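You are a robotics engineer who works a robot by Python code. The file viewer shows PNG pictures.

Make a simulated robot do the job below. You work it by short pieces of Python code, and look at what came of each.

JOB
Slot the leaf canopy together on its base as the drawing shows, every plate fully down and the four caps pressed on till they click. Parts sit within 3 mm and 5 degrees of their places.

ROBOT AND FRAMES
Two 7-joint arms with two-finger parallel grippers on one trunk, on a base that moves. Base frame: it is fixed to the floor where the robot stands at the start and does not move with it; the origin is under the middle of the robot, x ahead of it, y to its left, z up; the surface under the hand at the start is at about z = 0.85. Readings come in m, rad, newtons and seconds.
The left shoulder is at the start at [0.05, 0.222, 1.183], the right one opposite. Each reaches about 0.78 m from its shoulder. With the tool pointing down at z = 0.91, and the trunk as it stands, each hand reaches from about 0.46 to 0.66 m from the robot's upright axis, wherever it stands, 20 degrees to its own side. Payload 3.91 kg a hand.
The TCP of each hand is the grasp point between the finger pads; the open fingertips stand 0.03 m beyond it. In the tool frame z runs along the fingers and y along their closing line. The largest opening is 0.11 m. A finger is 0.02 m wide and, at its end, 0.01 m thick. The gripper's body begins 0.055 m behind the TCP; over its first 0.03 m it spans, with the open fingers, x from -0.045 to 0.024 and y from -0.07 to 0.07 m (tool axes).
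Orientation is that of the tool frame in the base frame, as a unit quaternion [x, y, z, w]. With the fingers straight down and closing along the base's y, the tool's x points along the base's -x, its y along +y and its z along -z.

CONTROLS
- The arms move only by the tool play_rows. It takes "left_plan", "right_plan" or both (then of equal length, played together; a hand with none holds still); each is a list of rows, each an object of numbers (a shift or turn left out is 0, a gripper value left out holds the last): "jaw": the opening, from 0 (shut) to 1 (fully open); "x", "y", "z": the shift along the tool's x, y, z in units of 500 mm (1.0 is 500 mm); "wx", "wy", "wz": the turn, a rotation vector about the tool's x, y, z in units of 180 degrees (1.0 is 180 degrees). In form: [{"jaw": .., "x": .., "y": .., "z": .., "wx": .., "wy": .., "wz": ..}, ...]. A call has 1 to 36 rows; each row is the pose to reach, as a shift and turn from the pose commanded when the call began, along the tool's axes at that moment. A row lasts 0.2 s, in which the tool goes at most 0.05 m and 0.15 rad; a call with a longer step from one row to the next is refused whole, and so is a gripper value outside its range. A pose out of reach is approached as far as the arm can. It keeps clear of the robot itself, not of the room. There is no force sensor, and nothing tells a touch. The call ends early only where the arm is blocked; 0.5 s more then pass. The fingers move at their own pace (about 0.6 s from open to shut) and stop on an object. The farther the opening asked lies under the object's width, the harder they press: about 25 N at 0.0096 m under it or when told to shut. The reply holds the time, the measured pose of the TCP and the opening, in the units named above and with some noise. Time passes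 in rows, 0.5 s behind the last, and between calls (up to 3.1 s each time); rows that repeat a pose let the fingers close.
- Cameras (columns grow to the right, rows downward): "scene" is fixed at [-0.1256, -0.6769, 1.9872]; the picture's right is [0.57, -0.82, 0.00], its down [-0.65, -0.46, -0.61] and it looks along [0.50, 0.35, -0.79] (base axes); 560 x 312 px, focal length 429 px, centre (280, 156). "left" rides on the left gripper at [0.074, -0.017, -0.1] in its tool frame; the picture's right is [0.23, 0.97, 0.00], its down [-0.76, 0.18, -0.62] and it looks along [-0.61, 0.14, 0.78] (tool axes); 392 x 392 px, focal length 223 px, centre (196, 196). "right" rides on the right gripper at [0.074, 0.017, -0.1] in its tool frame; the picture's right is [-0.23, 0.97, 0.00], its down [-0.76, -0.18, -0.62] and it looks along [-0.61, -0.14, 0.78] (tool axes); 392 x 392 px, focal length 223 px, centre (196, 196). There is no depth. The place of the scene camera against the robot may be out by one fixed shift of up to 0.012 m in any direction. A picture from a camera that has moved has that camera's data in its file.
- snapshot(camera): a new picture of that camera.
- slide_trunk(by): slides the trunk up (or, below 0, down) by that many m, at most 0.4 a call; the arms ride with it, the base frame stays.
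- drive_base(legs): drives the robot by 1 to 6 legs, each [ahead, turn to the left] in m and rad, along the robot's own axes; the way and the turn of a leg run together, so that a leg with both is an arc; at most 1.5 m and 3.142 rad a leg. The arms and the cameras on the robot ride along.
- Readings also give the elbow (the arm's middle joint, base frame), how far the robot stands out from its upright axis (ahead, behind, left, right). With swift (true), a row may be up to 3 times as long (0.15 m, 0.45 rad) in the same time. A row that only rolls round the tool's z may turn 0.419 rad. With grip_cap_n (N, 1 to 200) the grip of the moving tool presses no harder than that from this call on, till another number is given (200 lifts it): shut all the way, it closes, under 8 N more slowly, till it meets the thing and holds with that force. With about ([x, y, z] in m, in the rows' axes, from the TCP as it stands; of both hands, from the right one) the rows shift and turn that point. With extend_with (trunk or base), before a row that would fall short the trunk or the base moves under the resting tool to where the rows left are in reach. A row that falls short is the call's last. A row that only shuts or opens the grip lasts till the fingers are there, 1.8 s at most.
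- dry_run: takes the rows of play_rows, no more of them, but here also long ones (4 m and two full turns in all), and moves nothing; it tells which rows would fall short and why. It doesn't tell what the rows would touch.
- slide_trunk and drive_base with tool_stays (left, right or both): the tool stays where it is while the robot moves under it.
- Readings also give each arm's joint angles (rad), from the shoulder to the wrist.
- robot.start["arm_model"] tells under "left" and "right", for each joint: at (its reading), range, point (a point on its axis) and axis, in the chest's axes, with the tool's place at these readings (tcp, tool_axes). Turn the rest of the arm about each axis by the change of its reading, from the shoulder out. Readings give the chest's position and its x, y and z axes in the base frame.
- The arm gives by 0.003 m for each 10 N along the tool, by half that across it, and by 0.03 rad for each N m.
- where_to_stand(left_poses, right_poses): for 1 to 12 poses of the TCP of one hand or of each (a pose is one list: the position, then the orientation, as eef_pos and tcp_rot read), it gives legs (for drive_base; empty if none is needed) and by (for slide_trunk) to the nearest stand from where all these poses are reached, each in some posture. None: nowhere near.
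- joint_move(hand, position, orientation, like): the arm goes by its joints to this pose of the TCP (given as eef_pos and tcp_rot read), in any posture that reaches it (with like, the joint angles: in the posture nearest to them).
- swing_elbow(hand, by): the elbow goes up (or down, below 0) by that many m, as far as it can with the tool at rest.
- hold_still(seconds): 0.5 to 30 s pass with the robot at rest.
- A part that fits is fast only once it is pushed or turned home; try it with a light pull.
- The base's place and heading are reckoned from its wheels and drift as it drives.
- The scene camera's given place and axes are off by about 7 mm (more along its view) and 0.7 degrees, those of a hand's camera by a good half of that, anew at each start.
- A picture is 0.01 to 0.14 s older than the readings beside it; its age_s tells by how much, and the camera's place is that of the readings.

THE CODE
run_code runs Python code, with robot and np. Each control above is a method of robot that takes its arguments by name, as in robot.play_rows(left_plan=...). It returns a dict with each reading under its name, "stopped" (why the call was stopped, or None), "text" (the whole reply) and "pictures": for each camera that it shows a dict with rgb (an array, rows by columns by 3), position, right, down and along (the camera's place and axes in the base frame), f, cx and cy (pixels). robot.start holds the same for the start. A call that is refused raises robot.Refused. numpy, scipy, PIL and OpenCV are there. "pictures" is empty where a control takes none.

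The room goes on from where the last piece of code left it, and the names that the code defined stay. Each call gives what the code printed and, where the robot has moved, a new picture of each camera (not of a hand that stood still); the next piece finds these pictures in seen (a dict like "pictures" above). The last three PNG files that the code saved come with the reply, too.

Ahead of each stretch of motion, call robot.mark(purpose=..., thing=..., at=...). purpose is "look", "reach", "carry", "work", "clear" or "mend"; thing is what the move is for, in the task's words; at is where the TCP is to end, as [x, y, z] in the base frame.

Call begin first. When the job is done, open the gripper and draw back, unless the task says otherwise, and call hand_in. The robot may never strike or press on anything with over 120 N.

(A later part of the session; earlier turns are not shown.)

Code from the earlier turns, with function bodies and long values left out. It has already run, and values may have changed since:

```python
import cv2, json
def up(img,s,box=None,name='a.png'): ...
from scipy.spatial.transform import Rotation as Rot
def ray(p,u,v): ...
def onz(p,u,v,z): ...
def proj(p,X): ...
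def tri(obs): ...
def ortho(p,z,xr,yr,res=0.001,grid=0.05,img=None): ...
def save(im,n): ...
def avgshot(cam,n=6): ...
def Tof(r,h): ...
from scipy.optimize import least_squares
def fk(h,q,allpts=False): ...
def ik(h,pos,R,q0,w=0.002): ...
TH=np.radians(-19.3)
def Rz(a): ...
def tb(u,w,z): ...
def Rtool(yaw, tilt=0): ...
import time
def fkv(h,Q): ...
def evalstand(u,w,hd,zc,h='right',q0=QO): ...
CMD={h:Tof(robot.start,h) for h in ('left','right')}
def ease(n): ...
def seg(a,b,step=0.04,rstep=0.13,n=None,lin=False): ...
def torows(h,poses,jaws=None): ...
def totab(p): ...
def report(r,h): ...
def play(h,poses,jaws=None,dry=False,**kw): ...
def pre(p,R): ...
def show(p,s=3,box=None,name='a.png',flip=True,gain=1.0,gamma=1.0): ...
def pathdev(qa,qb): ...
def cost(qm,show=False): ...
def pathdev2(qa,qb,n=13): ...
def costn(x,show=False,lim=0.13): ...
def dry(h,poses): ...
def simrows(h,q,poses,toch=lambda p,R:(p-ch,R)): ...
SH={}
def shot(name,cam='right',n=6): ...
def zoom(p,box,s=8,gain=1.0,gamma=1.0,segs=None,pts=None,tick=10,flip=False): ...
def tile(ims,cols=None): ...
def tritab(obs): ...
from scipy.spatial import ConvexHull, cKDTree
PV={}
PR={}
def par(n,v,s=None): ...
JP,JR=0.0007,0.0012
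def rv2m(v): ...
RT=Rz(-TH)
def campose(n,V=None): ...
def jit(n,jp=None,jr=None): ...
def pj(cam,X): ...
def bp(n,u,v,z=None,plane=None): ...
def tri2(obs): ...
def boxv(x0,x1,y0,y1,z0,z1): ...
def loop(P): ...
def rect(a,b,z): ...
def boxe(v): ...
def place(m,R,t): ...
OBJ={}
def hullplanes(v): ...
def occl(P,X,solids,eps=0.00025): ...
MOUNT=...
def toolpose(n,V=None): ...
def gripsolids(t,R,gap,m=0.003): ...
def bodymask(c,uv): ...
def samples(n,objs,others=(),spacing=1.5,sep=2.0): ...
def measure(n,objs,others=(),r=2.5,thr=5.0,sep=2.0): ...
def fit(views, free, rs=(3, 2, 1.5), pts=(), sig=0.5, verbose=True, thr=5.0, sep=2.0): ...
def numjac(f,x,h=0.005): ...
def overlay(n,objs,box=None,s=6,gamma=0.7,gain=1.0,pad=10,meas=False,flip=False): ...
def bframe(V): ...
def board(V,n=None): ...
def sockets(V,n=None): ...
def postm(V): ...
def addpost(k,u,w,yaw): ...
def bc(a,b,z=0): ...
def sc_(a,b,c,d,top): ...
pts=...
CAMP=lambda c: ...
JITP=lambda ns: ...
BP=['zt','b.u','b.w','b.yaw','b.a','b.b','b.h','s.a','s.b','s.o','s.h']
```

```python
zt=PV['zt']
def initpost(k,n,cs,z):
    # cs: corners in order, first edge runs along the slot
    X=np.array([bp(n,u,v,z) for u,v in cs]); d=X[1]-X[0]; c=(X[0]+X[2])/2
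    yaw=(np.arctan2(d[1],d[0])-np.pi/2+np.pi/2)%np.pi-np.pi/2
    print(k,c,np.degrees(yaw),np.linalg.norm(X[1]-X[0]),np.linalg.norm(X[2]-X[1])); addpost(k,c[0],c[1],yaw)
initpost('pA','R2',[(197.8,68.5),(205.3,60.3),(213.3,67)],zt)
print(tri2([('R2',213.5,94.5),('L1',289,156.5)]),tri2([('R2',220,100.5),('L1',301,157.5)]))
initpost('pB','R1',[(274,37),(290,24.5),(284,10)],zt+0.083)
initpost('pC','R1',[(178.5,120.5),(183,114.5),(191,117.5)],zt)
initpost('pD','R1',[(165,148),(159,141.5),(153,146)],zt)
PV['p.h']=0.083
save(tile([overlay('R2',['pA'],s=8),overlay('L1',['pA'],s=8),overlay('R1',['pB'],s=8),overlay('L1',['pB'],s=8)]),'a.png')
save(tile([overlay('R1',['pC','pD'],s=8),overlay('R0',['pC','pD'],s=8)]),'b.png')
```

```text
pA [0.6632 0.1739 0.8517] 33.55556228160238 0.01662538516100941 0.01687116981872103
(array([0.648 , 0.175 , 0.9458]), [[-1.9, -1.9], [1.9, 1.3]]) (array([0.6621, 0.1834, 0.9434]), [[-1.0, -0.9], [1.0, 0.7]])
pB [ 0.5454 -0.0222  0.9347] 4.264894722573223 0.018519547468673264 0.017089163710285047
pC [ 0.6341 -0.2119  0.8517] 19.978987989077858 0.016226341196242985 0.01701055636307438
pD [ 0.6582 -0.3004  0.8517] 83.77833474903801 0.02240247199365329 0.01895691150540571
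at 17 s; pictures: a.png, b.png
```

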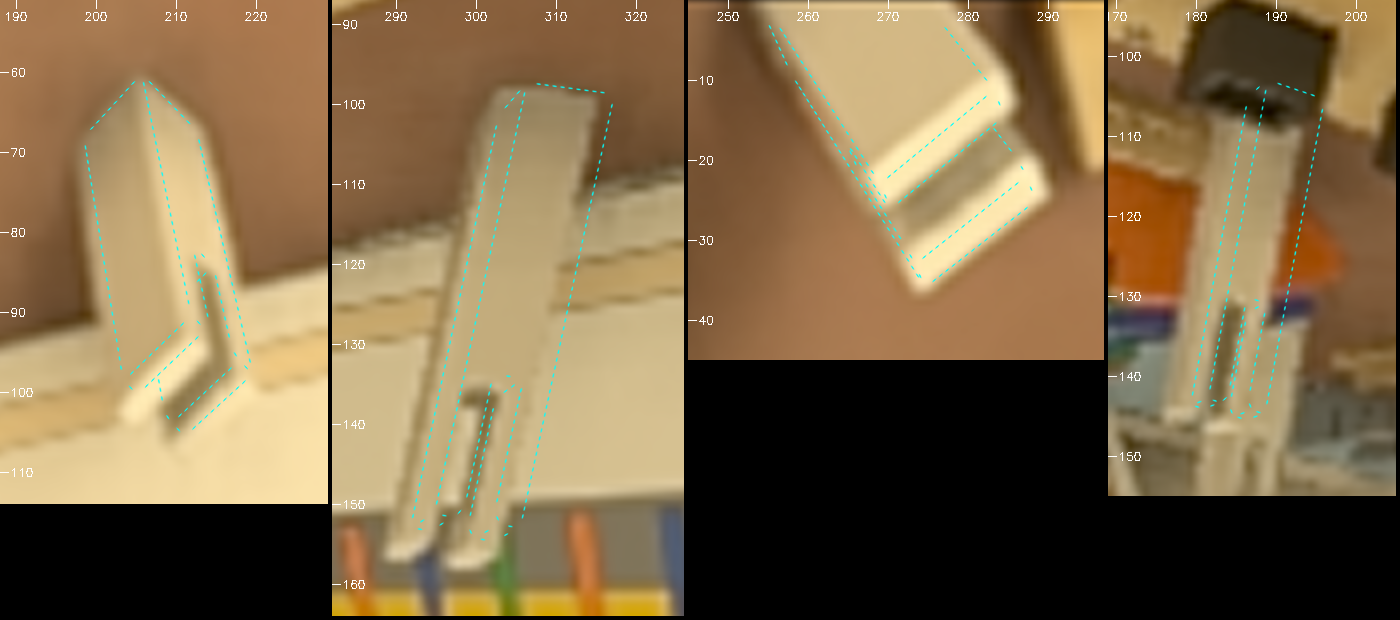

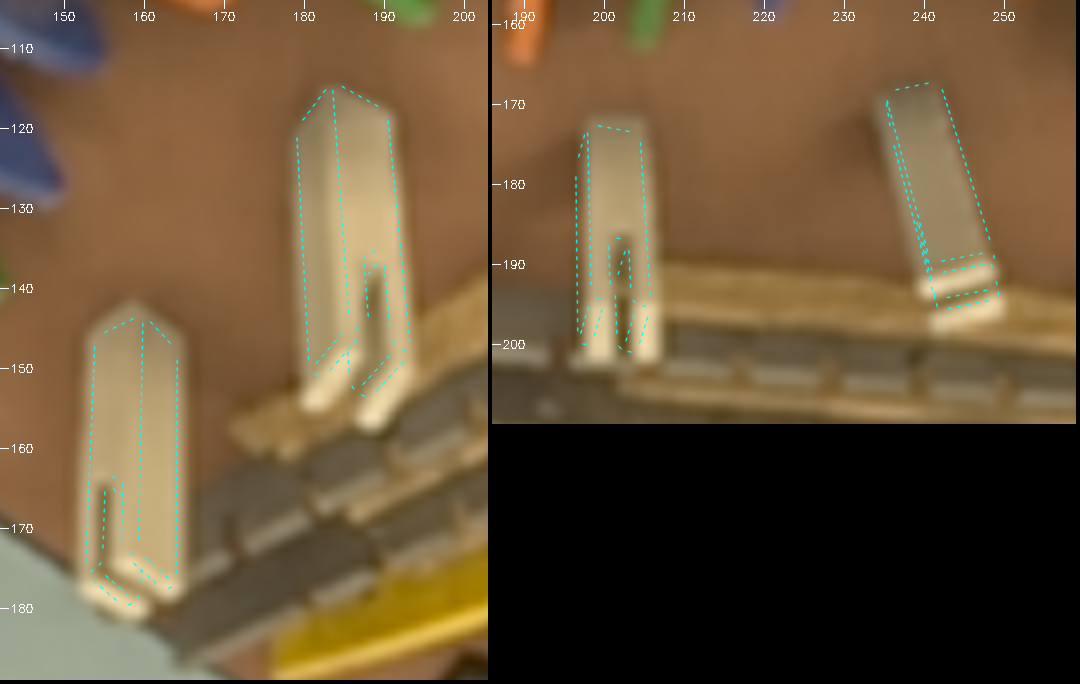

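```python
def pc(k,a,b,top): return lambda V:rv2m([0,0,V[k+'.yaw']])@np.array([a*V['p.a'],b*V['p.b'],top*V['p.h']])+np.array([V[k+'.u'],V[k+'.w'],V['zt']])
pts2=[('R2',pc('pA',-1,-1,1),[202.8,103],1),('R2',pc('pA',-1,1,0),[205.3,60.3],1),('R2',pc('pA',1,1,0),[213.3,67],1),('L1',pc('pA',1,1,0),[315,98.7],1),('L1',pc('pA',1,1,1),[302.8,156.5],1),
('R1',pc('pB',1,-1,1),[274,37],1),('R1',pc('pB',1,1,1),[290.3,24.5],1),('L1',pc('pB',1,1,1),[186.5,145],1.5),('R1',pc('pC',-1,1,0),[183,114.5],1),('R1',pc('pC',1,-1,1),[188,158],1),('R0',pc('pC',1,-1,1),[241,198.7],1),('R1',pc('pD',-1,1,0),[159,141.5],1),('R0',pc('pD',1,-1,1),[206.8,202.3],1.5)]
par('p.h',0.088,0.01);par('p.a',0.0088,0.002);par('p.b',0.0088,0.002)
PP=['p.a','p.b','p.h']+[k+a for k in ('pA','pB','pC','pD') for a in ('.u','.w','.yaw')]
A=lambda pts:[(a,b,np.array(c),d) for a,b,c,d in pts]
fit({},BP+PP+CAMP('left')+CAMP('right'),rs=(0,),pts=A(pts+pts2))
print([np.round(pj(campose(a),b(PV))-c,1).tolist() for a,b,c,d in pts2])
views={'R0':(['board','sock','pB','pC','pD'],[]),'R1':(['board','pB','pC','pD'],[]),'R2':(['board','sock','pA'],[]),
'L0':(['board','sock','pA','pB'],[]),'L1':(['board','sock','pA','pB'],[]),'L2':(['board','sock','pA','pB'],[])}
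t0=time.time()
fit(views,BP+['s.ot','p.s','p.d']+PP+CAMP('left')+CAMP('right')+JITP(views),rs=(2.5,1.5,1.2),verbose=2); print(time.time()-t0)
save(tile([overlay('R2',['pA'],s=8),overlay('L1',['pA'],s=8),overlay('R1',['pB'],s=8),overlay('R2',['sock','board'],(70,0,120,60),s=8)]),'a.png')
save(overlay('L1',['sock','board'],s=6),'b.png')
```

```text
zt=851.40(2.35), b.u=538.86(1.12), b.w=189.80(1.67), b.yaw=-4.55(4.44), b.a=54.41(0.67), b.b=182.04(0.95), b.h=10.34(1.21), s.a=25.12(0.73), s.b=141.49(1.06), s.o=12.14(0.60), s.h=18.32(1.76), p.a=8.01(0.79), p.b=9.24(0.53), p.h=88.26(1.52), pA.u=663.18(1.42), pA.w=172.73(1.84), pA.yaw=673.80(87.12), pB.u=542.06(1.94), pB.w=-22.59(1.86), pB.yaw=68.12(85.57), pC.u=635.19(1.86), pC.w=-214.07(2.08), pC.yaw=419.36(116.31), pD.u=656.43(2.55), pD.w=-288.64(2.69), pD.yaw=974.23(183.58), left.px=-4.80(2.31), left.py=-5.10(2.56), left.pz=-3.47(1.90), left.rx=-0.36(4.90), left.ry=-0.35(4.68), left.rz=-4.33(4.38), right.px=-0.41(2.48), right.py=2.22(2.54), right.pz=-5.27(1.92), right.rx=-2.24(5.52), right.ry=5.05(4.32), right.rz=2.49(3.84)
[[-0.0, -0.1], [-0.1, -0.0], [-0.5, -0.2], [0.5, 0.1], [0.2, -0.3], [-0.0, 0.0], [-0.0, -0.1], [0.0, 1.8], [0.1, 0.6], [0.1, -0.5], [-0.1, -0.5], [-0.5, -0.2], [0.3, 1.4]]
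R0/board n=25 med=0.18; R0/sock n=37 med=0.12; R0/pC n=78 med=0.10; R0/pD n=46 med=0.18; R1/board n=44 med=0.03; R1/pB n=70 med=0.15; R1/pC n=83 med=0.13; R1/pD n=18 med=0.73; R2/board n=169 med=0.06; R2/sock n=70 med=0.14; R2/pA n=107 med=0.16; L0/board n=230 med=0.08; L0/sock n=137 med=0.11; L0/pA n=35 med=0.14; L0/pB n=21 med=0.11; L1/board n=527 med=0.16; L1/sock n=179 med=0.14; L1/pA n=54 med=0.21; L1/pB n=75 med=0.13; L2/board n=276 med=0.32; L2/sock n=123 med=0.18; L2/pA n=62 med=0.22; L2/pB n=32 med=0.13
zt=854.20(1.81), b.u=539.71(0.82), b.w=193.30(1.27), b.yaw=-6.91(2.07), b.a=54.66(0.21), b.b=183.58(0.52), b.h=10.60(0.38), s.a=25.80(0.12), s.b=142.87(0.40), s.o=12.61(0.13), s.h=17.68(0.18), s.ot=13.19(0.10), p.s=1.82(0.16), p.d=30.64(0.70), p.a=9.11(0.12), p.b=9.12(0.11), p.h=87.99(0.57), pA.u=664.83(0.93), pA.w=175.02(1.31), pA.yaw=703.79(18.39), pB.u=541.73(0.85), pB.w=-19.67(1.31), pB.yaw=62.30(14.82), pC.u=635.78(0.98), pC.w=-210.18(1.50), pC.yaw=492.29(21.63), pD.u=661.07(1.42), pD.w=-284.61(1.62), pD.yaw=994.10(54.86), left.px=-2.82(1.30), left.py=-2.46(1.99), left.pz=-6.87(1.26), left.rx=-3.35(1.43), left.ry=0.42(2.34), left.rz=-2.77(1.53), right.px=3.81(1.62), right.py=4.00(1.95), right.pz=-6.67(1.43), right.rx=-3.47(3.70), right.ry=2.43(2.18), right.rz=0.66(1.85), R0.px=0.16(0.66), R0.py=0.05(0.66), R0.pz=0.21(0.64), R0.rx=0.22(1.13), R0.ry=-0.28(1.14), R0.rz=-0.12(1.08), R1.px=-0.35(0.59), R1.py=0.62(0.59), R1.pz=-0.39(0.63), R1.rx=0.66(1.10), R1.ry=0.55(1.09), R1.rz=0.25(1.12), R2.px=0.32(0.62), R2.py=-0.36(0.62), R2.pz=0.32(0.65), R2.rx=-0.55(1.13), R2.ry=-0.51(1.13), R2.rz=-0.16(1.16), L0.px=0.07(0.67), L0.py=-0.34(0.64), L0.pz=0.18(0.62), L0.rx=-0.48(1.08), L0.ry=-0.18(1.13), L0.rz=-0.03(1.11), L1.px=-0.29(0.62), L1.py=-0.02(0.58), L1.pz=-0.28(0.55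), L1.rx=0.04(1.00), L1.ry=-0.17(1.11), L1.rz=-0.04(0.99), L2.px=0.34(0.62), L2.py=0.23(0.61), L2.pz=0.08(0.56), L2.rx=-0.05(1.00), L2.ry=-0.10(1.10), L2.rz=0.49(0.99)
27.194717168807983
at 17 s; pictures: a.png, b.png
```

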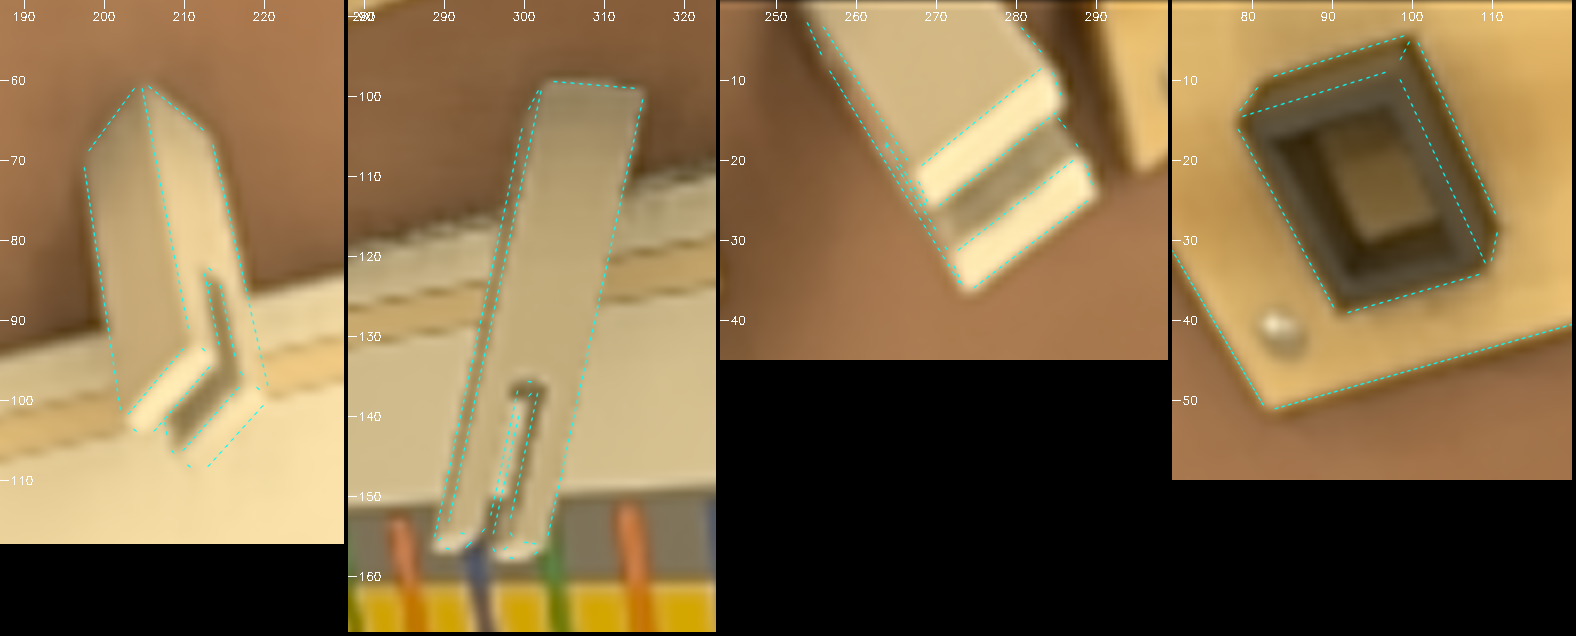

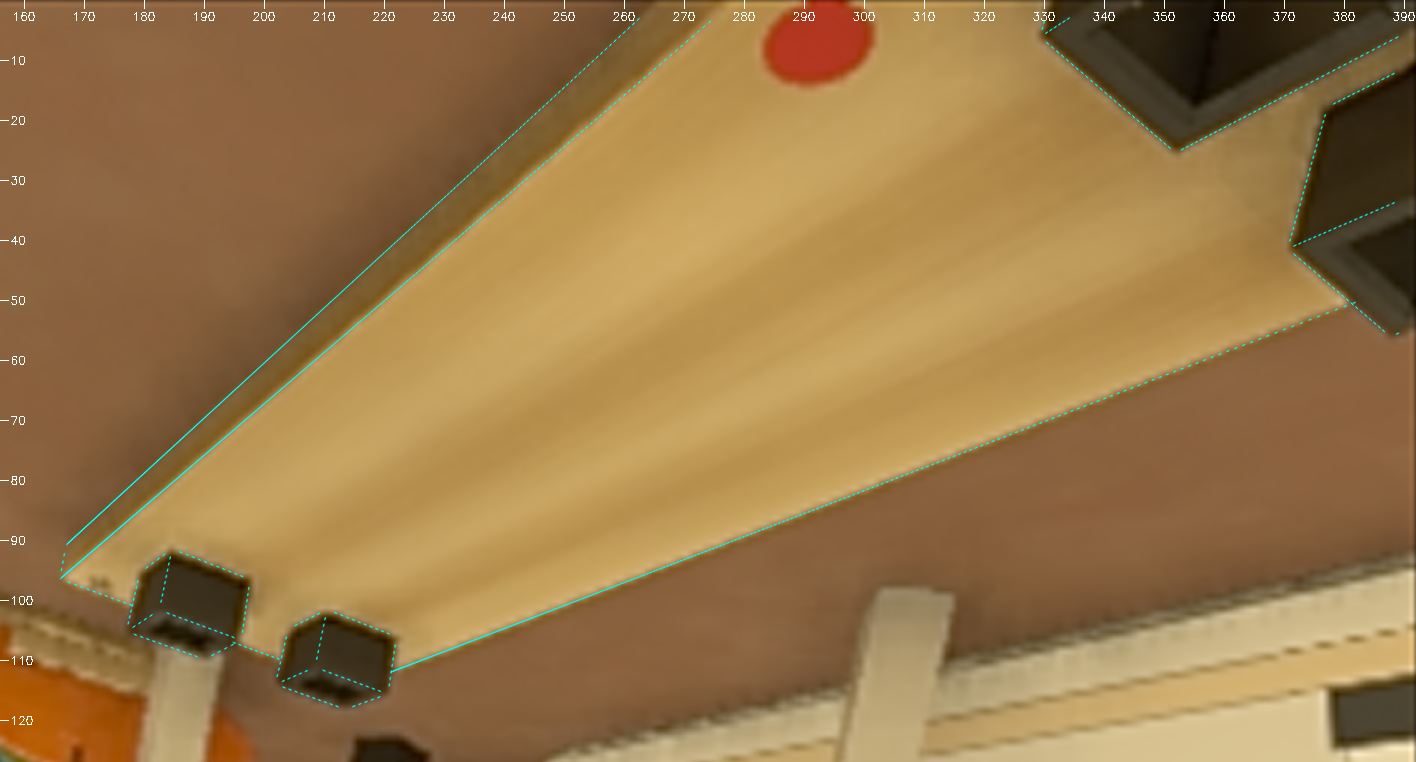

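```python
par('f.x',0.01,0.0003);par('f.z',0.03,0.0005);par('f.y',0.0,0.0005);par('f.x0',0.01,0.002)
def fingers(V,n):
    t,R=toolpose(n,V); g=SH[n]['r'][SH[n]['cam']+'_finger_gap']/2+V['f.y']; E=[]
    for s in (1,-1):
        P=np.array([[V['f.x0'],s*g,-0.04],[V['f.x'],s*g,V['f.z']],[-V['f.x'],s*g,V['f.z']],[-V['f.x0'],s*g,-0.04]])
        E+=[P[0:2],P[1:3],P[2:4]]
    return np.array(E)@R.T+t,[]
OBJ['fing']=fingers
def fov(n,box,s=7):
    sg=pj(campose(n),fingers(PV,n)[0]); return zoom(SH[n],box,s,gamma=0.5,segs=sg)
save(tile([fov('R1',(40,155,135,255)),fov('R1',(265,118,370,215))]),'a.png')
save(tile([zoom(SH['R2'],(40,155,135,255),7,gamma=0.5),zoom(SH['R2'],(265,118,370,215),7,gamma=0.5)]),'b.png')
save(tile([fov('L2',(25,125,130,230)),fov('L2',(260,165,360,270))]),'c.png')
```

```text
at 17 s; pictures: a.png, b.png, c.png
```

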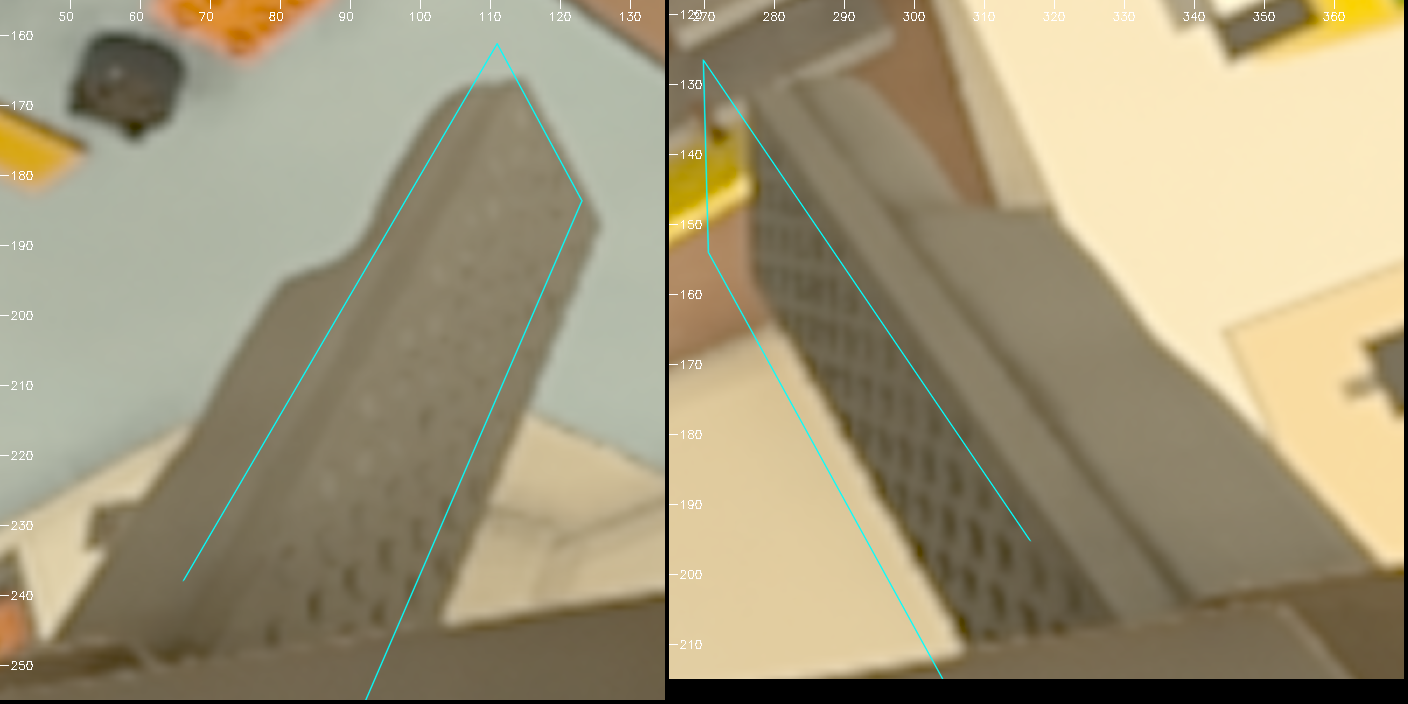

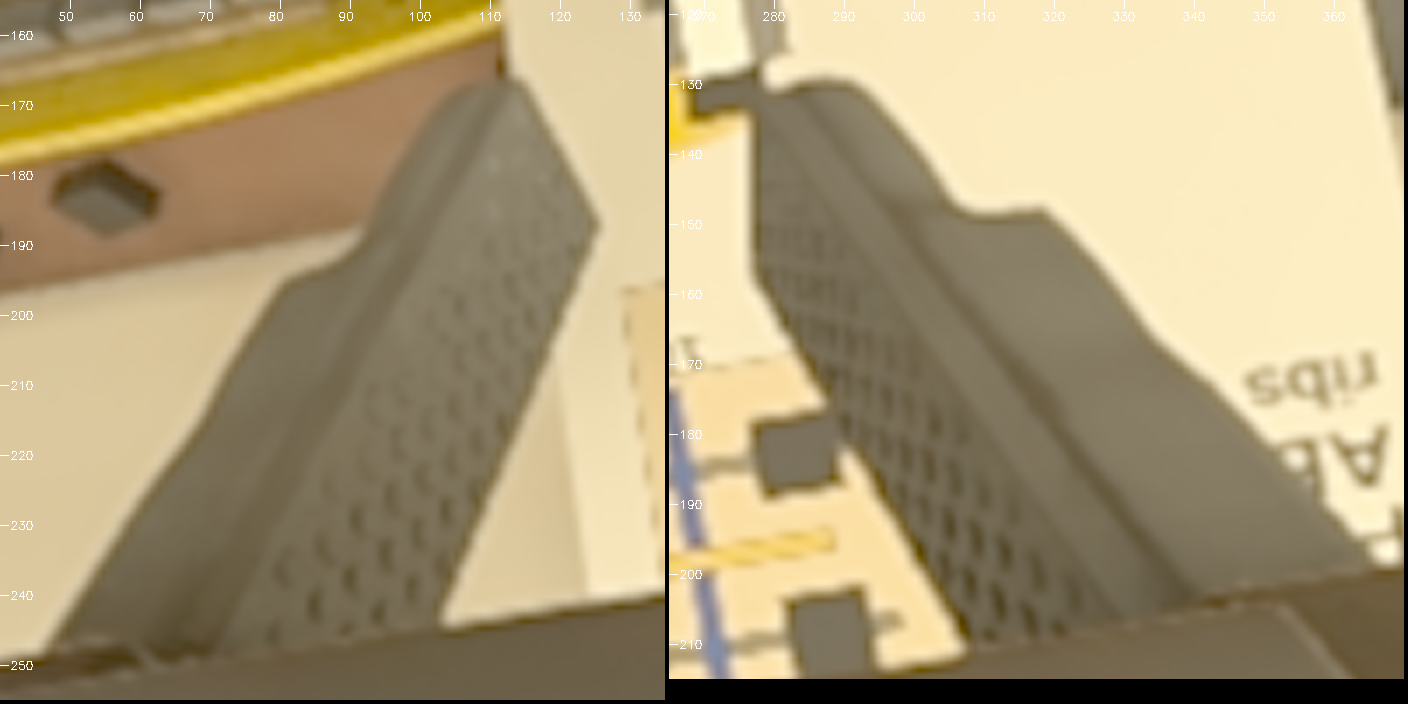

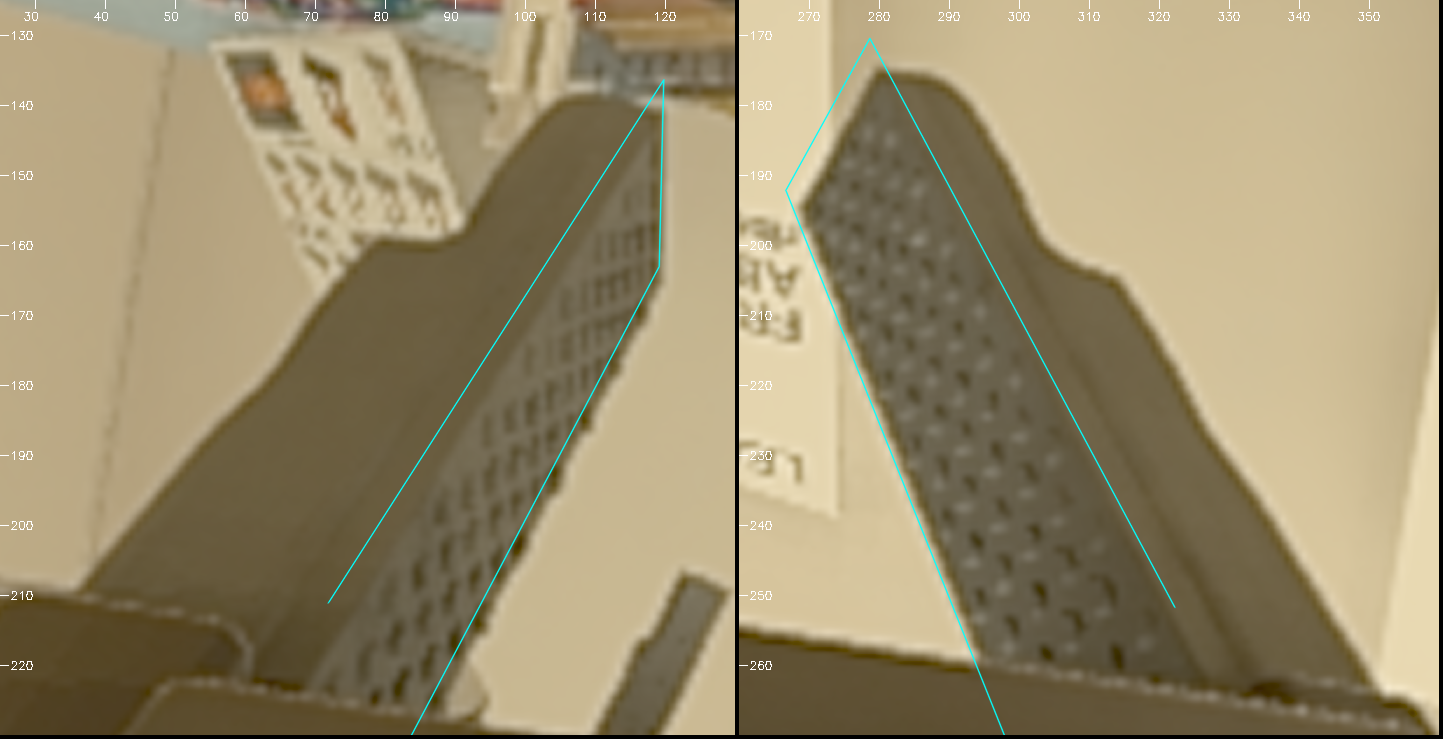

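```python
par('f.x',0.0095,0.001);par('f.z',0.03,0.001);par('f.y',0.0,0.0005);par('f.x0',0.0095,0.002)
def fingers(V,n):
    t,R=toolpose(n,V); g=SH[n]['r'][SH[n]['cam']+'_finger_gap']/2+V['f.y']; E=[]
    for s in (1,-1):
        P=np.array([[V['f.x'],s*g,V['f.z']],[-V['f.x'],s*g,V['f.z']],[-V['f.x0'],s*g,-0.02]])
        E+=[P[0:2],P[1:3]]
    return np.array(E)@R.T+t,[]
OBJ['fing']=fingers
def fc(n,s,k): 
    def f(V):
        t,R=toolpose(n,V); return t+R@np.array([k*V['f.x'],s*(0.055+V['f.y']),V['f.z']])
    return f
ptsf=[('R2',fc('R2',-1,1),[114,165.8],0.7),('R2',fc('R2',-1,-1),[125.9,187.5],0.4),('R2',fc('R2',1,1),[277,131.5],0.7),('R2',fc('R2',1,-1),[277,157.5],0.4),
('L2',fc('L2',-1,1),[119,140.5],0.7),('L2',fc('L2',-1,-1),[119.3,165],0.4),('L2',fc('L2',1,1),[280,175],0.7),('L2',fc('L2',1,-1),[268.8,194.5],0.4)]
FP=['f.x','f.z','f.y']
PR['right.f']=(0,0.004);PR['left.f']=(0,0.004)
fit({},BP+PP+FP+CAMP('left')+CAMP('right')+JITP(views),rs=(0,),pts=A(pts+pts2+ptsf))
fit(views,BP+FP+['s.ot','p.s','p.d','right.f','left.f']+PP+CAMP('left')+CAMP('right')+JITP(views),rs=(2,1.2),verbose=2,pts=A(ptsf))
print([np.round(pj(campose(a),b(PV))-c,1).tolist() for a,b,c,d in ptsf])
save(tile([fov('R2',(40,155,135,255)),fov('R2',(265,118,370,215))]),'a.png')
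```

```text
zt=851.01(1.59), b.u=539.50(1.05), b.w=190.74(1.05), b.yaw=-6.06(4.19), b.a=54.56(0.63), b.b=182.71(0.90), b.h=10.34(1.19), s.a=25.26(0.70), s.b=141.96(0.88), s.o=12.07(0.58), s.h=18.70(1.86), p.a=8.24(0.76), p.b=9.12(0.52), p.h=88.24(1.51), pA.u=663.58(1.43), pA.w=172.97(1.30), pA.yaw=663.05(85.12), pB.u=541.91(1.61), pB.w=-22.54(1.40), pB.yaw=70.54(86.32), pC.u=635.36(1.93), pC.w=-213.22(1.80), pC.yaw=399.92(113.14), pD.u=656.86(2.62), pD.w=-287.68(2.47), pD.yaw=960.34(179.57), f.x=9.32(0.16), f.z=29.92(0.91), f.y=0.04(0.38), left.px=-2.87(0.61), left.py=-4.17(0.85), left.pz=-5.01(1.14), left.rx=0.15(4.16), left.ry=-2.62(3.25), left.rz=-4.33(2.49), right.px=0.09(0.74), right.py=0.36(0.85), right.pz=-3.87(1.14), right.rx=-4.78(4.08), right.ry=5.42(3.90), right.rz=1.70(2.45)
R0/board n=23 med=0.19; R0/sock n=34 med=0.12; R0/pC n=69 med=0.15; R0/pD n=43 med=0.17; R1/board n=43 med=0.04; R1/pB n=71 med=0.17; R1/pC n=83 med=0.12; R1/pD n=19 med=0.40; R2/board n=169 med=0.08; R2/sock n=70 med=0.10; R2/pA n=105 med=0.18; L0/board n=230 med=0.07; L0/sock n=137 med=0.10; L0/pA n=35 med=0.16; L0/pB n=23 med=0.19; L1/board n=527 med=0.17; L1/sock n=178 med=0.15; L1/pA n=54 med=0.19; L1/pB n=76 med=0.13; L2/board n=276 med=0.33; L2/sock n=124 med=0.18; L2/pA n=61 med=0.24; L2/pB n=37 med=0.15
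zt=851.64(0.79), b.u=539.17(0.59), b.w=191.61(0.55), b.yaw=-7.93(1.70), b.a=54.66(0.19), b.b=183.58(0.41), b.h=10.62(0.38), s.a=25.82(0.12), s.b=142.94(0.30), s.o=12.57(0.13), s.h=17.77(0.18), f.x=9.39(0.16), f.z=29.68(0.87), f.y=0.42(0.32), s.ot=13.20(0.10), p.s=1.73(0.16), p.d=30.08(0.65), right.f=-1.39(3.28), left.f=0.84(2.10), p.a=9.14(0.12), p.b=9.16(0.11), p.h=87.43(0.51), pA.u=664.32(0.71), pA.w=173.02(0.62), pA.yaw=700.32(18.84), pB.u=540.96(0.59), pB.w=-21.55(0.59), pB.yaw=62.91(14.61), pC.u=635.53(0.85), pC.w=-212.37(0.68), pC.yaw=480.78(24.06), pD.u=654.65(1.13), pD.w=-287.85(0.86), pD.yaw=1022.63(47.12), left.px=-3.26(0.34), left.py=-4.35(0.58), left.pz=-6.35(0.95), left.rx=-2.25(1.48), left.ry=-0.72(1.65), left.rz=-2.85(1.34), right.px=0.38(0.43), right.py=0.32(0.70), right.pz=-5.01(1.08), right.rx=-6.82(2.55), right.ry=4.37(2.12), right.rz=1.84(1.45), R0.px=0.05(0.63), R0.py=0.24(0.65), R0.pz=0.06(0.64), R0.rx=0.31(1.12), R0.ry=-0.06(1.11), R0.rz=0.01(1.07), R1.px=0.08(0.55), R1.py=0.76(0.57), R1.pz=0.10(0.61), R1.rx=0.55(1.09), R1.ry=-0.06(1.07), R1.rz=0.30(1.12), R2.px=0.32(0.56), R2.py=-0.07(0.53), R2.pz=0.78(0.59), R2.rx=-0.54(1.10), R2.ry=-0.25(1.10), R2.rz=-0.42(1.14), L0.px=-0.08(0.59), L0.py=-0.53(0.58), L0.pz=0.16(0.61), L0.rx=-0.37(1.07), L0.ry=-0.02(1.09), L0.rz=-0.61(1.06), L1.px=-0.25(0.53), L1.py=-0.42(0.54), L1.pz=-0.68(0.52), L1.rx=0.01(1.01), L1.ry=0.13(1.08), L1.rz=0.12(0.99), L2.px=0.13(0.61), L2.py=0.24(0.60), L2.pz=-0.26(0.54), L2.rx=-0.16(0.98), L2.ry=-0.05(1.09), L2.rz=0.48(0.98)
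[[0.4, 0.6], [-0.2, -0.2], [-0.2, 0.1], [-0.1, -0.2], [0.7, -0.1], [-0.2, 0.3], [0.2, -0.6], [-0.0, 0.2]]
at 17 s; pictures: a.png
```

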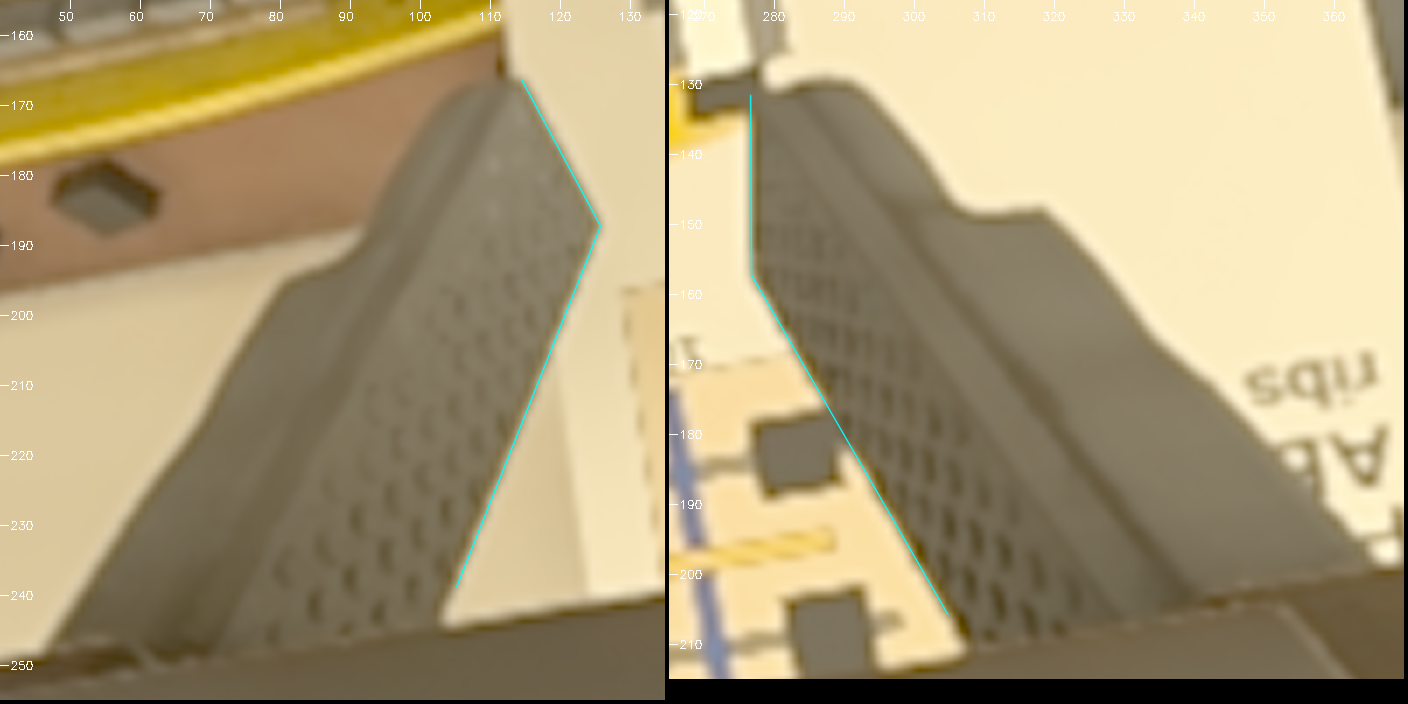

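```python
BR,e=tri2([('R1',293.5,88.5),('L1',247,127),('L2',150.7,126.7),('R2',107,114)]);print(BR,e)
BL,e=tri2([('L2',272.4,121.6),('R2',350,57)]);print(BL,e)
TR,e=tri2([('L1',270.3,235.3),('L2',170.4,206.4)]);print(TR,e)
D1,e=tri2([('R2',330-428/6,240-363/6),('L1',392-196/7,270-429/7),('L2',290-372/5,240-282/5)]);print(D1,e)
ex=(BR-BL)/np.linalg.norm(BR-BL); ex[2]=0; ex/=np.linalg.norm(ex); ey=(D1-BL)-((D1-BL)@ex)*ex; ey/=np.linalg.norm(ey); print(ex,ey)
def planeview(n,o,ex,ey,xr,yr,res,gamma=1.0,gain=1.0,grid=0.01,lab=0.02):
    xs=np.arange(xr[0],xr[1],res)+res/2; ys=np.arange(yr[1],yr[0],-res)-res/2
    X=np.asarray(o)+xs[None,:,None]*np.asarray(ex)+ys[:,None,None]*np.asarray(ey)
    uv=(pj(campose(n),X)-0.5).astype(np.float32)
    im=cv2.remap(SH[n].get('fl',SH[n]['rgb']).astype(np.float32),uv[...,0],uv[...,1],cv2.INTER_CUBIC)
    im=np.clip(255*(np.clip(im*gain,0,255)/255)**gamma,0,255).astype(np.uint8)
    if grid:
        gx=np.arange(np.ceil(xr[0]/grid),xr[1]/grid)*grid; gy=np.arange(np.ceil(yr[0]/grid),yr[1]/grid)*grid
        for x in gx:
            for y in gy: cv2.circle(im,(int((x-xr[0])/res),int((yr[1]-y)/res)),1,(0,255,255),-1)
            if abs(x/lab-round(x/lab))<1e-3: cv2.putText(im,'%d'%round(x*1000),(int((x-xr[0])/res)-12,12),0,0.4,(0,255,255),1)
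        for y in gy:
            if abs(y/lab-round(y/lab))<1e-3: cv2.putText(im,'%d'%round(y*1000),(0,int((yr[1]-y)/res)+4),0,0.4,(0,255,255),1)
    return im
save(planeview('R2',BL,ex,ey,(0.06,0.38),(0.0,0.27),0.00022),'a.png')
save(planeview('L1',BL,ex,ey,(0.06,0.38),(0.0,0.27),0.00022),'b.png')
```

```text
[ 0.6968 -0.0175  0.8558] [[0.4, -0.2], [0.0, 0.1], [0.1, -0.2], [-0.7, 0.1]]
[0.7007 0.399  0.8573] [[0.1, 0.1], [-0.1, -0.1]]
[ 0.8637 -0.0358  1.1184] [[-0.1, 0.1], [0.1, -0.1]]
[0.7815 0.2257 1.001 ] [[-0.0, -0.2], [-0.6, -0.1], [0.3, 0.1]]
[-0.0093 -1.      0.    ] [ 0.4975 -0.0046  0.8674]
at 17 s; pictures: a.png, b.png
```

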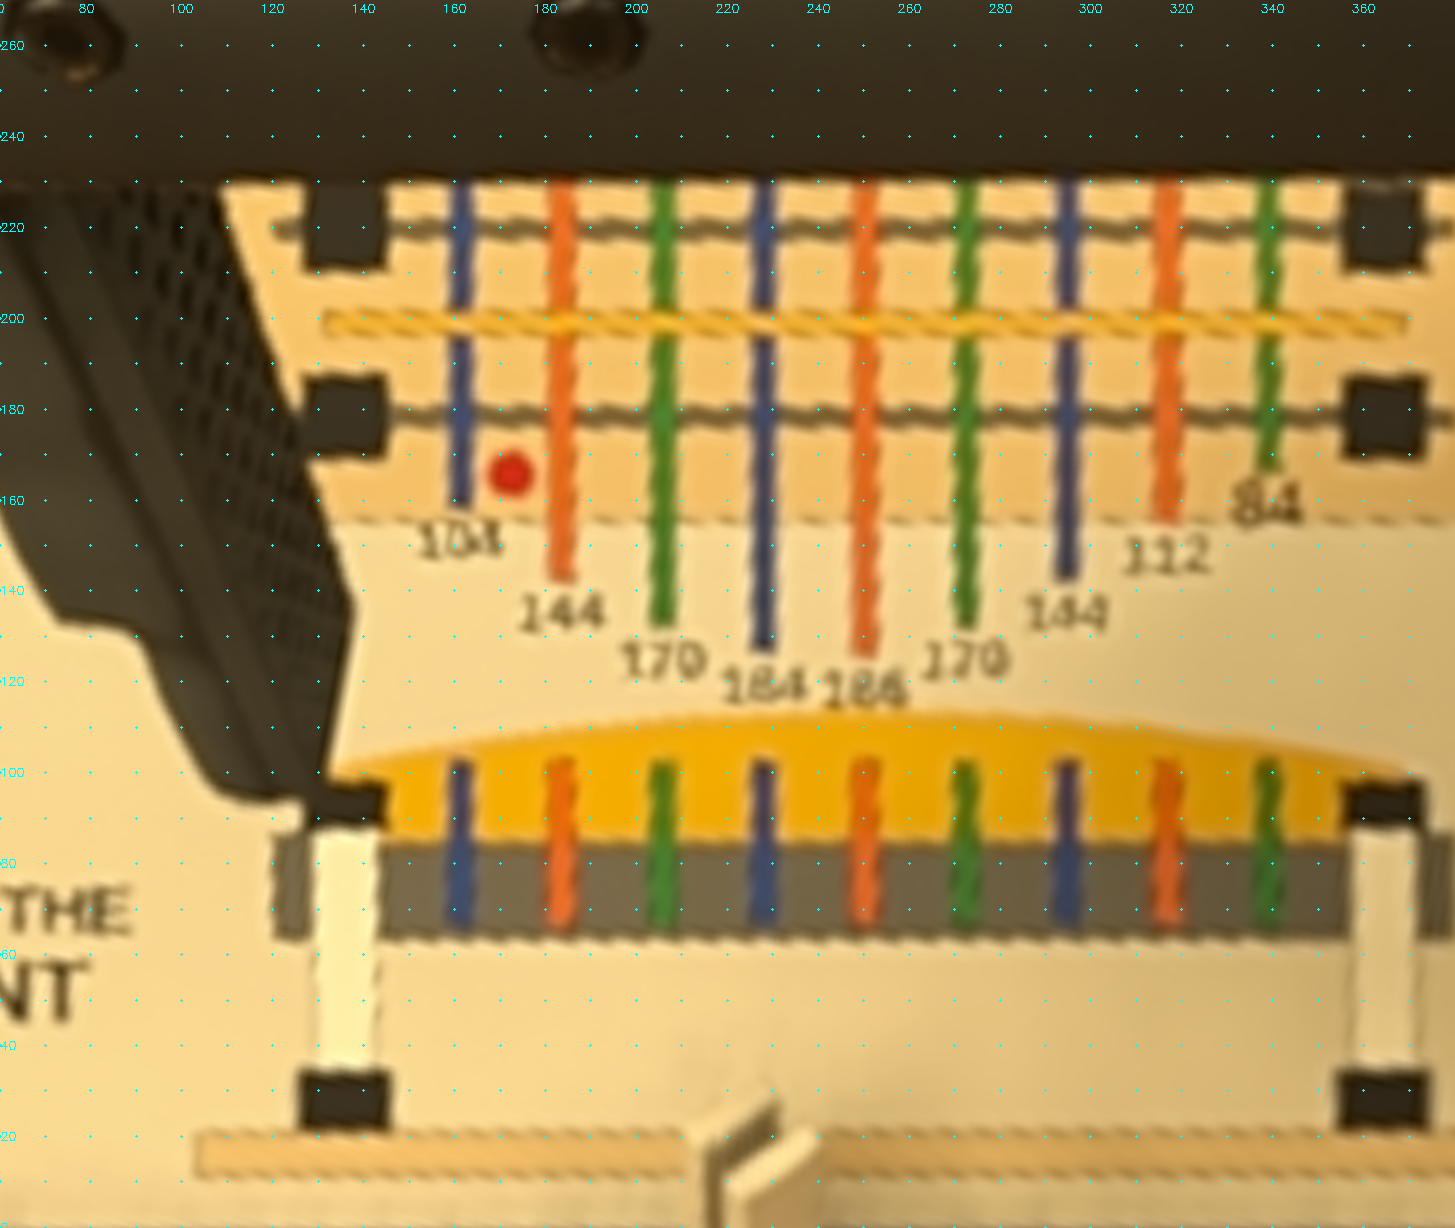

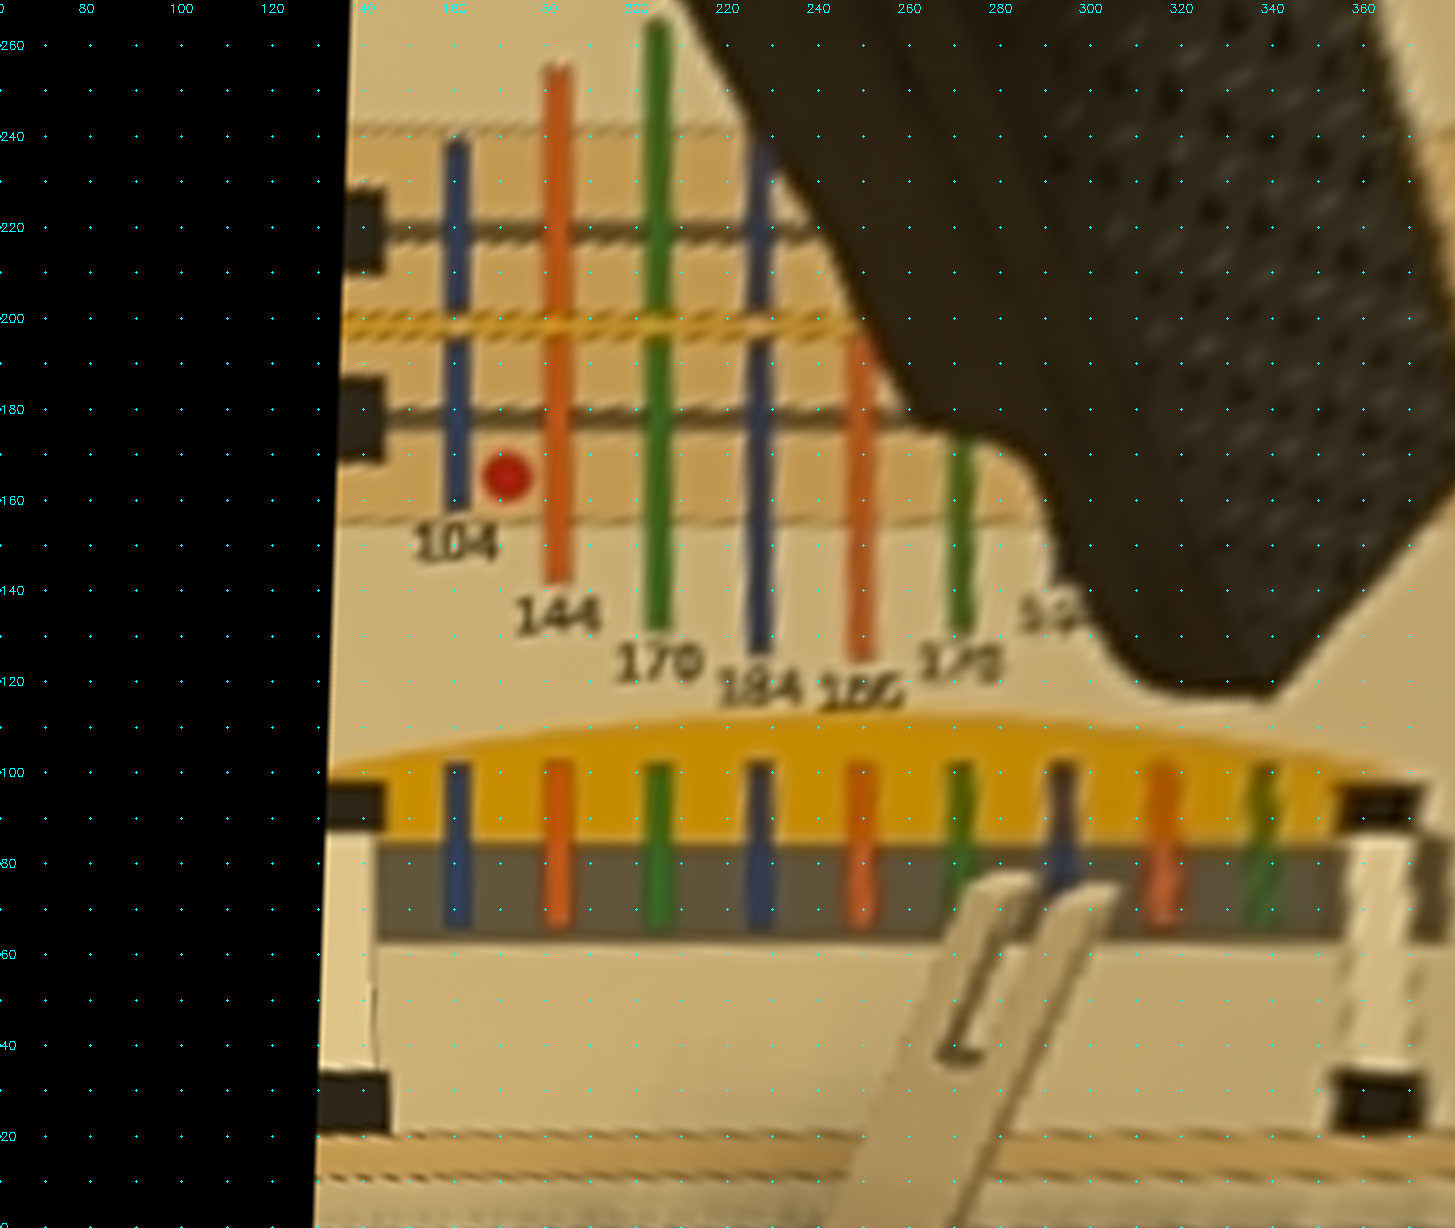

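```python
def P(u,w,z,yaw=0,tilt=0): return (tb(u,w,z),Rtool(TH+yaw,tilt))
def path(h,wps,step=0.042,rstep=0.14,blend=0.03,minrows=1,start=None):
    pts=[start or CMD[h]]+list(wps); dense=[pts[0]]; tag=[0.0]
    def lerp(a,b,s): return (a[0]+s*(b[0]-a[0]),Rot.from_rotvec(s*Rot.from_matrix(b[1]@a[1].T).as_rotvec()).as_matrix()@a[1])
    L=[max(np.linalg.norm(b[0]-a[0]),1e-6) for a,b in zip(pts[:-1],pts[1:])]
    for i in range(len(L)):
        f0=min(0.45,blend/L[i]) if i>0 else 0; f1=min(0.45,blend/L[i]) if i<len(L)-1 else 0
        for s in np.linspace(f0,1-f1,30)[1:]: dense.append(lerp(pts[i],pts[i+1],s)); tag.append(i+s)
        if i<len(L)-1:
            a=dense[-1]; g=min(0.45,blend/L[i+1]); b=lerp(pts[i+1],pts[i+2],g)
            for s in np.linspace(0,1,16)[1:]: dense.append(lerp(lerp(a,pts[i+1],s),lerp(pts[i+1],b,s),s)); tag.append(i+1-f1+s*(f1+g))
    d=[0]+[max(np.linalg.norm(b[0]-a[0])/step,Rot.from_matrix(b[1]@a[1].T).magnitude()/rstep)+1e-9 for a,b in zip(dense[:-1],dense[1:])]
    c=np.cumsum(d); n=max(minrows,int(np.ceil(c[-1]+1.2)) if c[-1]>0.4 else 1)
    v=np.ones(n)
    if n>=3: v[0]=0.5;v[-1]=0.35
    if n>=6: v[-2]=0.75
    while (c[-1]*v/v.sum()).max()>1.0: v=np.insert(v,1,1.0)
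    ss=np.cumsum(v)/v.sum()*c[-1]; out=[];tg=[]
    for s in ss:
        k=min(max(np.searchsorted(c,s),1),len(c)-1); f=min(1,(s-c[k-1])/(c[k]-c[k-1])); out.append(lerp(dense[k-1],dense[k],f)); tg.append(tag[k-1]+f*(tag[k]-tag[k-1]))
    out[-1]=pts[-1]; path.tags=np.array(tg)
    return out
def go(wps,gap=None,h='right',dry=False,gapfrom=0.0,hold=0,kw={},**k):
    ps=path(h,wps,**k); tg=list(path.tags)+[len(wps)]*hold; ps=ps+[ps[-1]]*hold
    jaws=None if gap is None else [gap/0.11 if t>=gapfrom else None for t in tg]
    return play(h,ps,jaws,dry=dry,**kw)
def rshot(name,n=6):
    p=shot(name,'right',n); jit(name); t,R=toolpose(name); c=CMD['right']; tm,Rm=Tof(p['r'],'right')
    print(name,'cam-tool minus cmd mm',np.round((t-RT@c[0])*1000,2),'mrad',np.round(Rot.from_matrix(R@(RT@c[1]).T).as_rotvec()*1000,1),'| reading minus cmd',np.round(RT@(tm-c[0])*1000,2))
    return p
def mark(purpose,thing,pose): robot.mark(purpose=purpose,thing=thing,at=[float(a) for a in pose[0]])
H=P(PV['pA.u'],PV['pA.w'],0.995,PV['pA.yaw'])
mark('reach','first post',P(PV['pA.u'],PV['pA.w'],0.935))
go([H],gap=0.045)
rshot('R3')
save(overlay('R3',['board','sock','pA','fing'],(0,0,392,260),s=4),'a.png')
```

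```text
t=19.3 stopped None | meas(tab) [0.6644 0.1709 0.9948] err mm [ 0.04 -2.14 -0.2 ] rot err mrad [-1.5 -5.5  0.7] gap 0.0449 q [1.536, 0.925, -1.524, 1.487, 1.545, -1.588, 0.585] chest [0.103, 0.0429, 1.1843]
R3 cam-tool minus cmd mm [-0.41 -3.28 -2.23] mrad [-0.8 -4.5  1.8] | reading minus cmd [ 0.04 -2.14 -0.2 ]
at 19 s; pictures: scene, right, a.png
```

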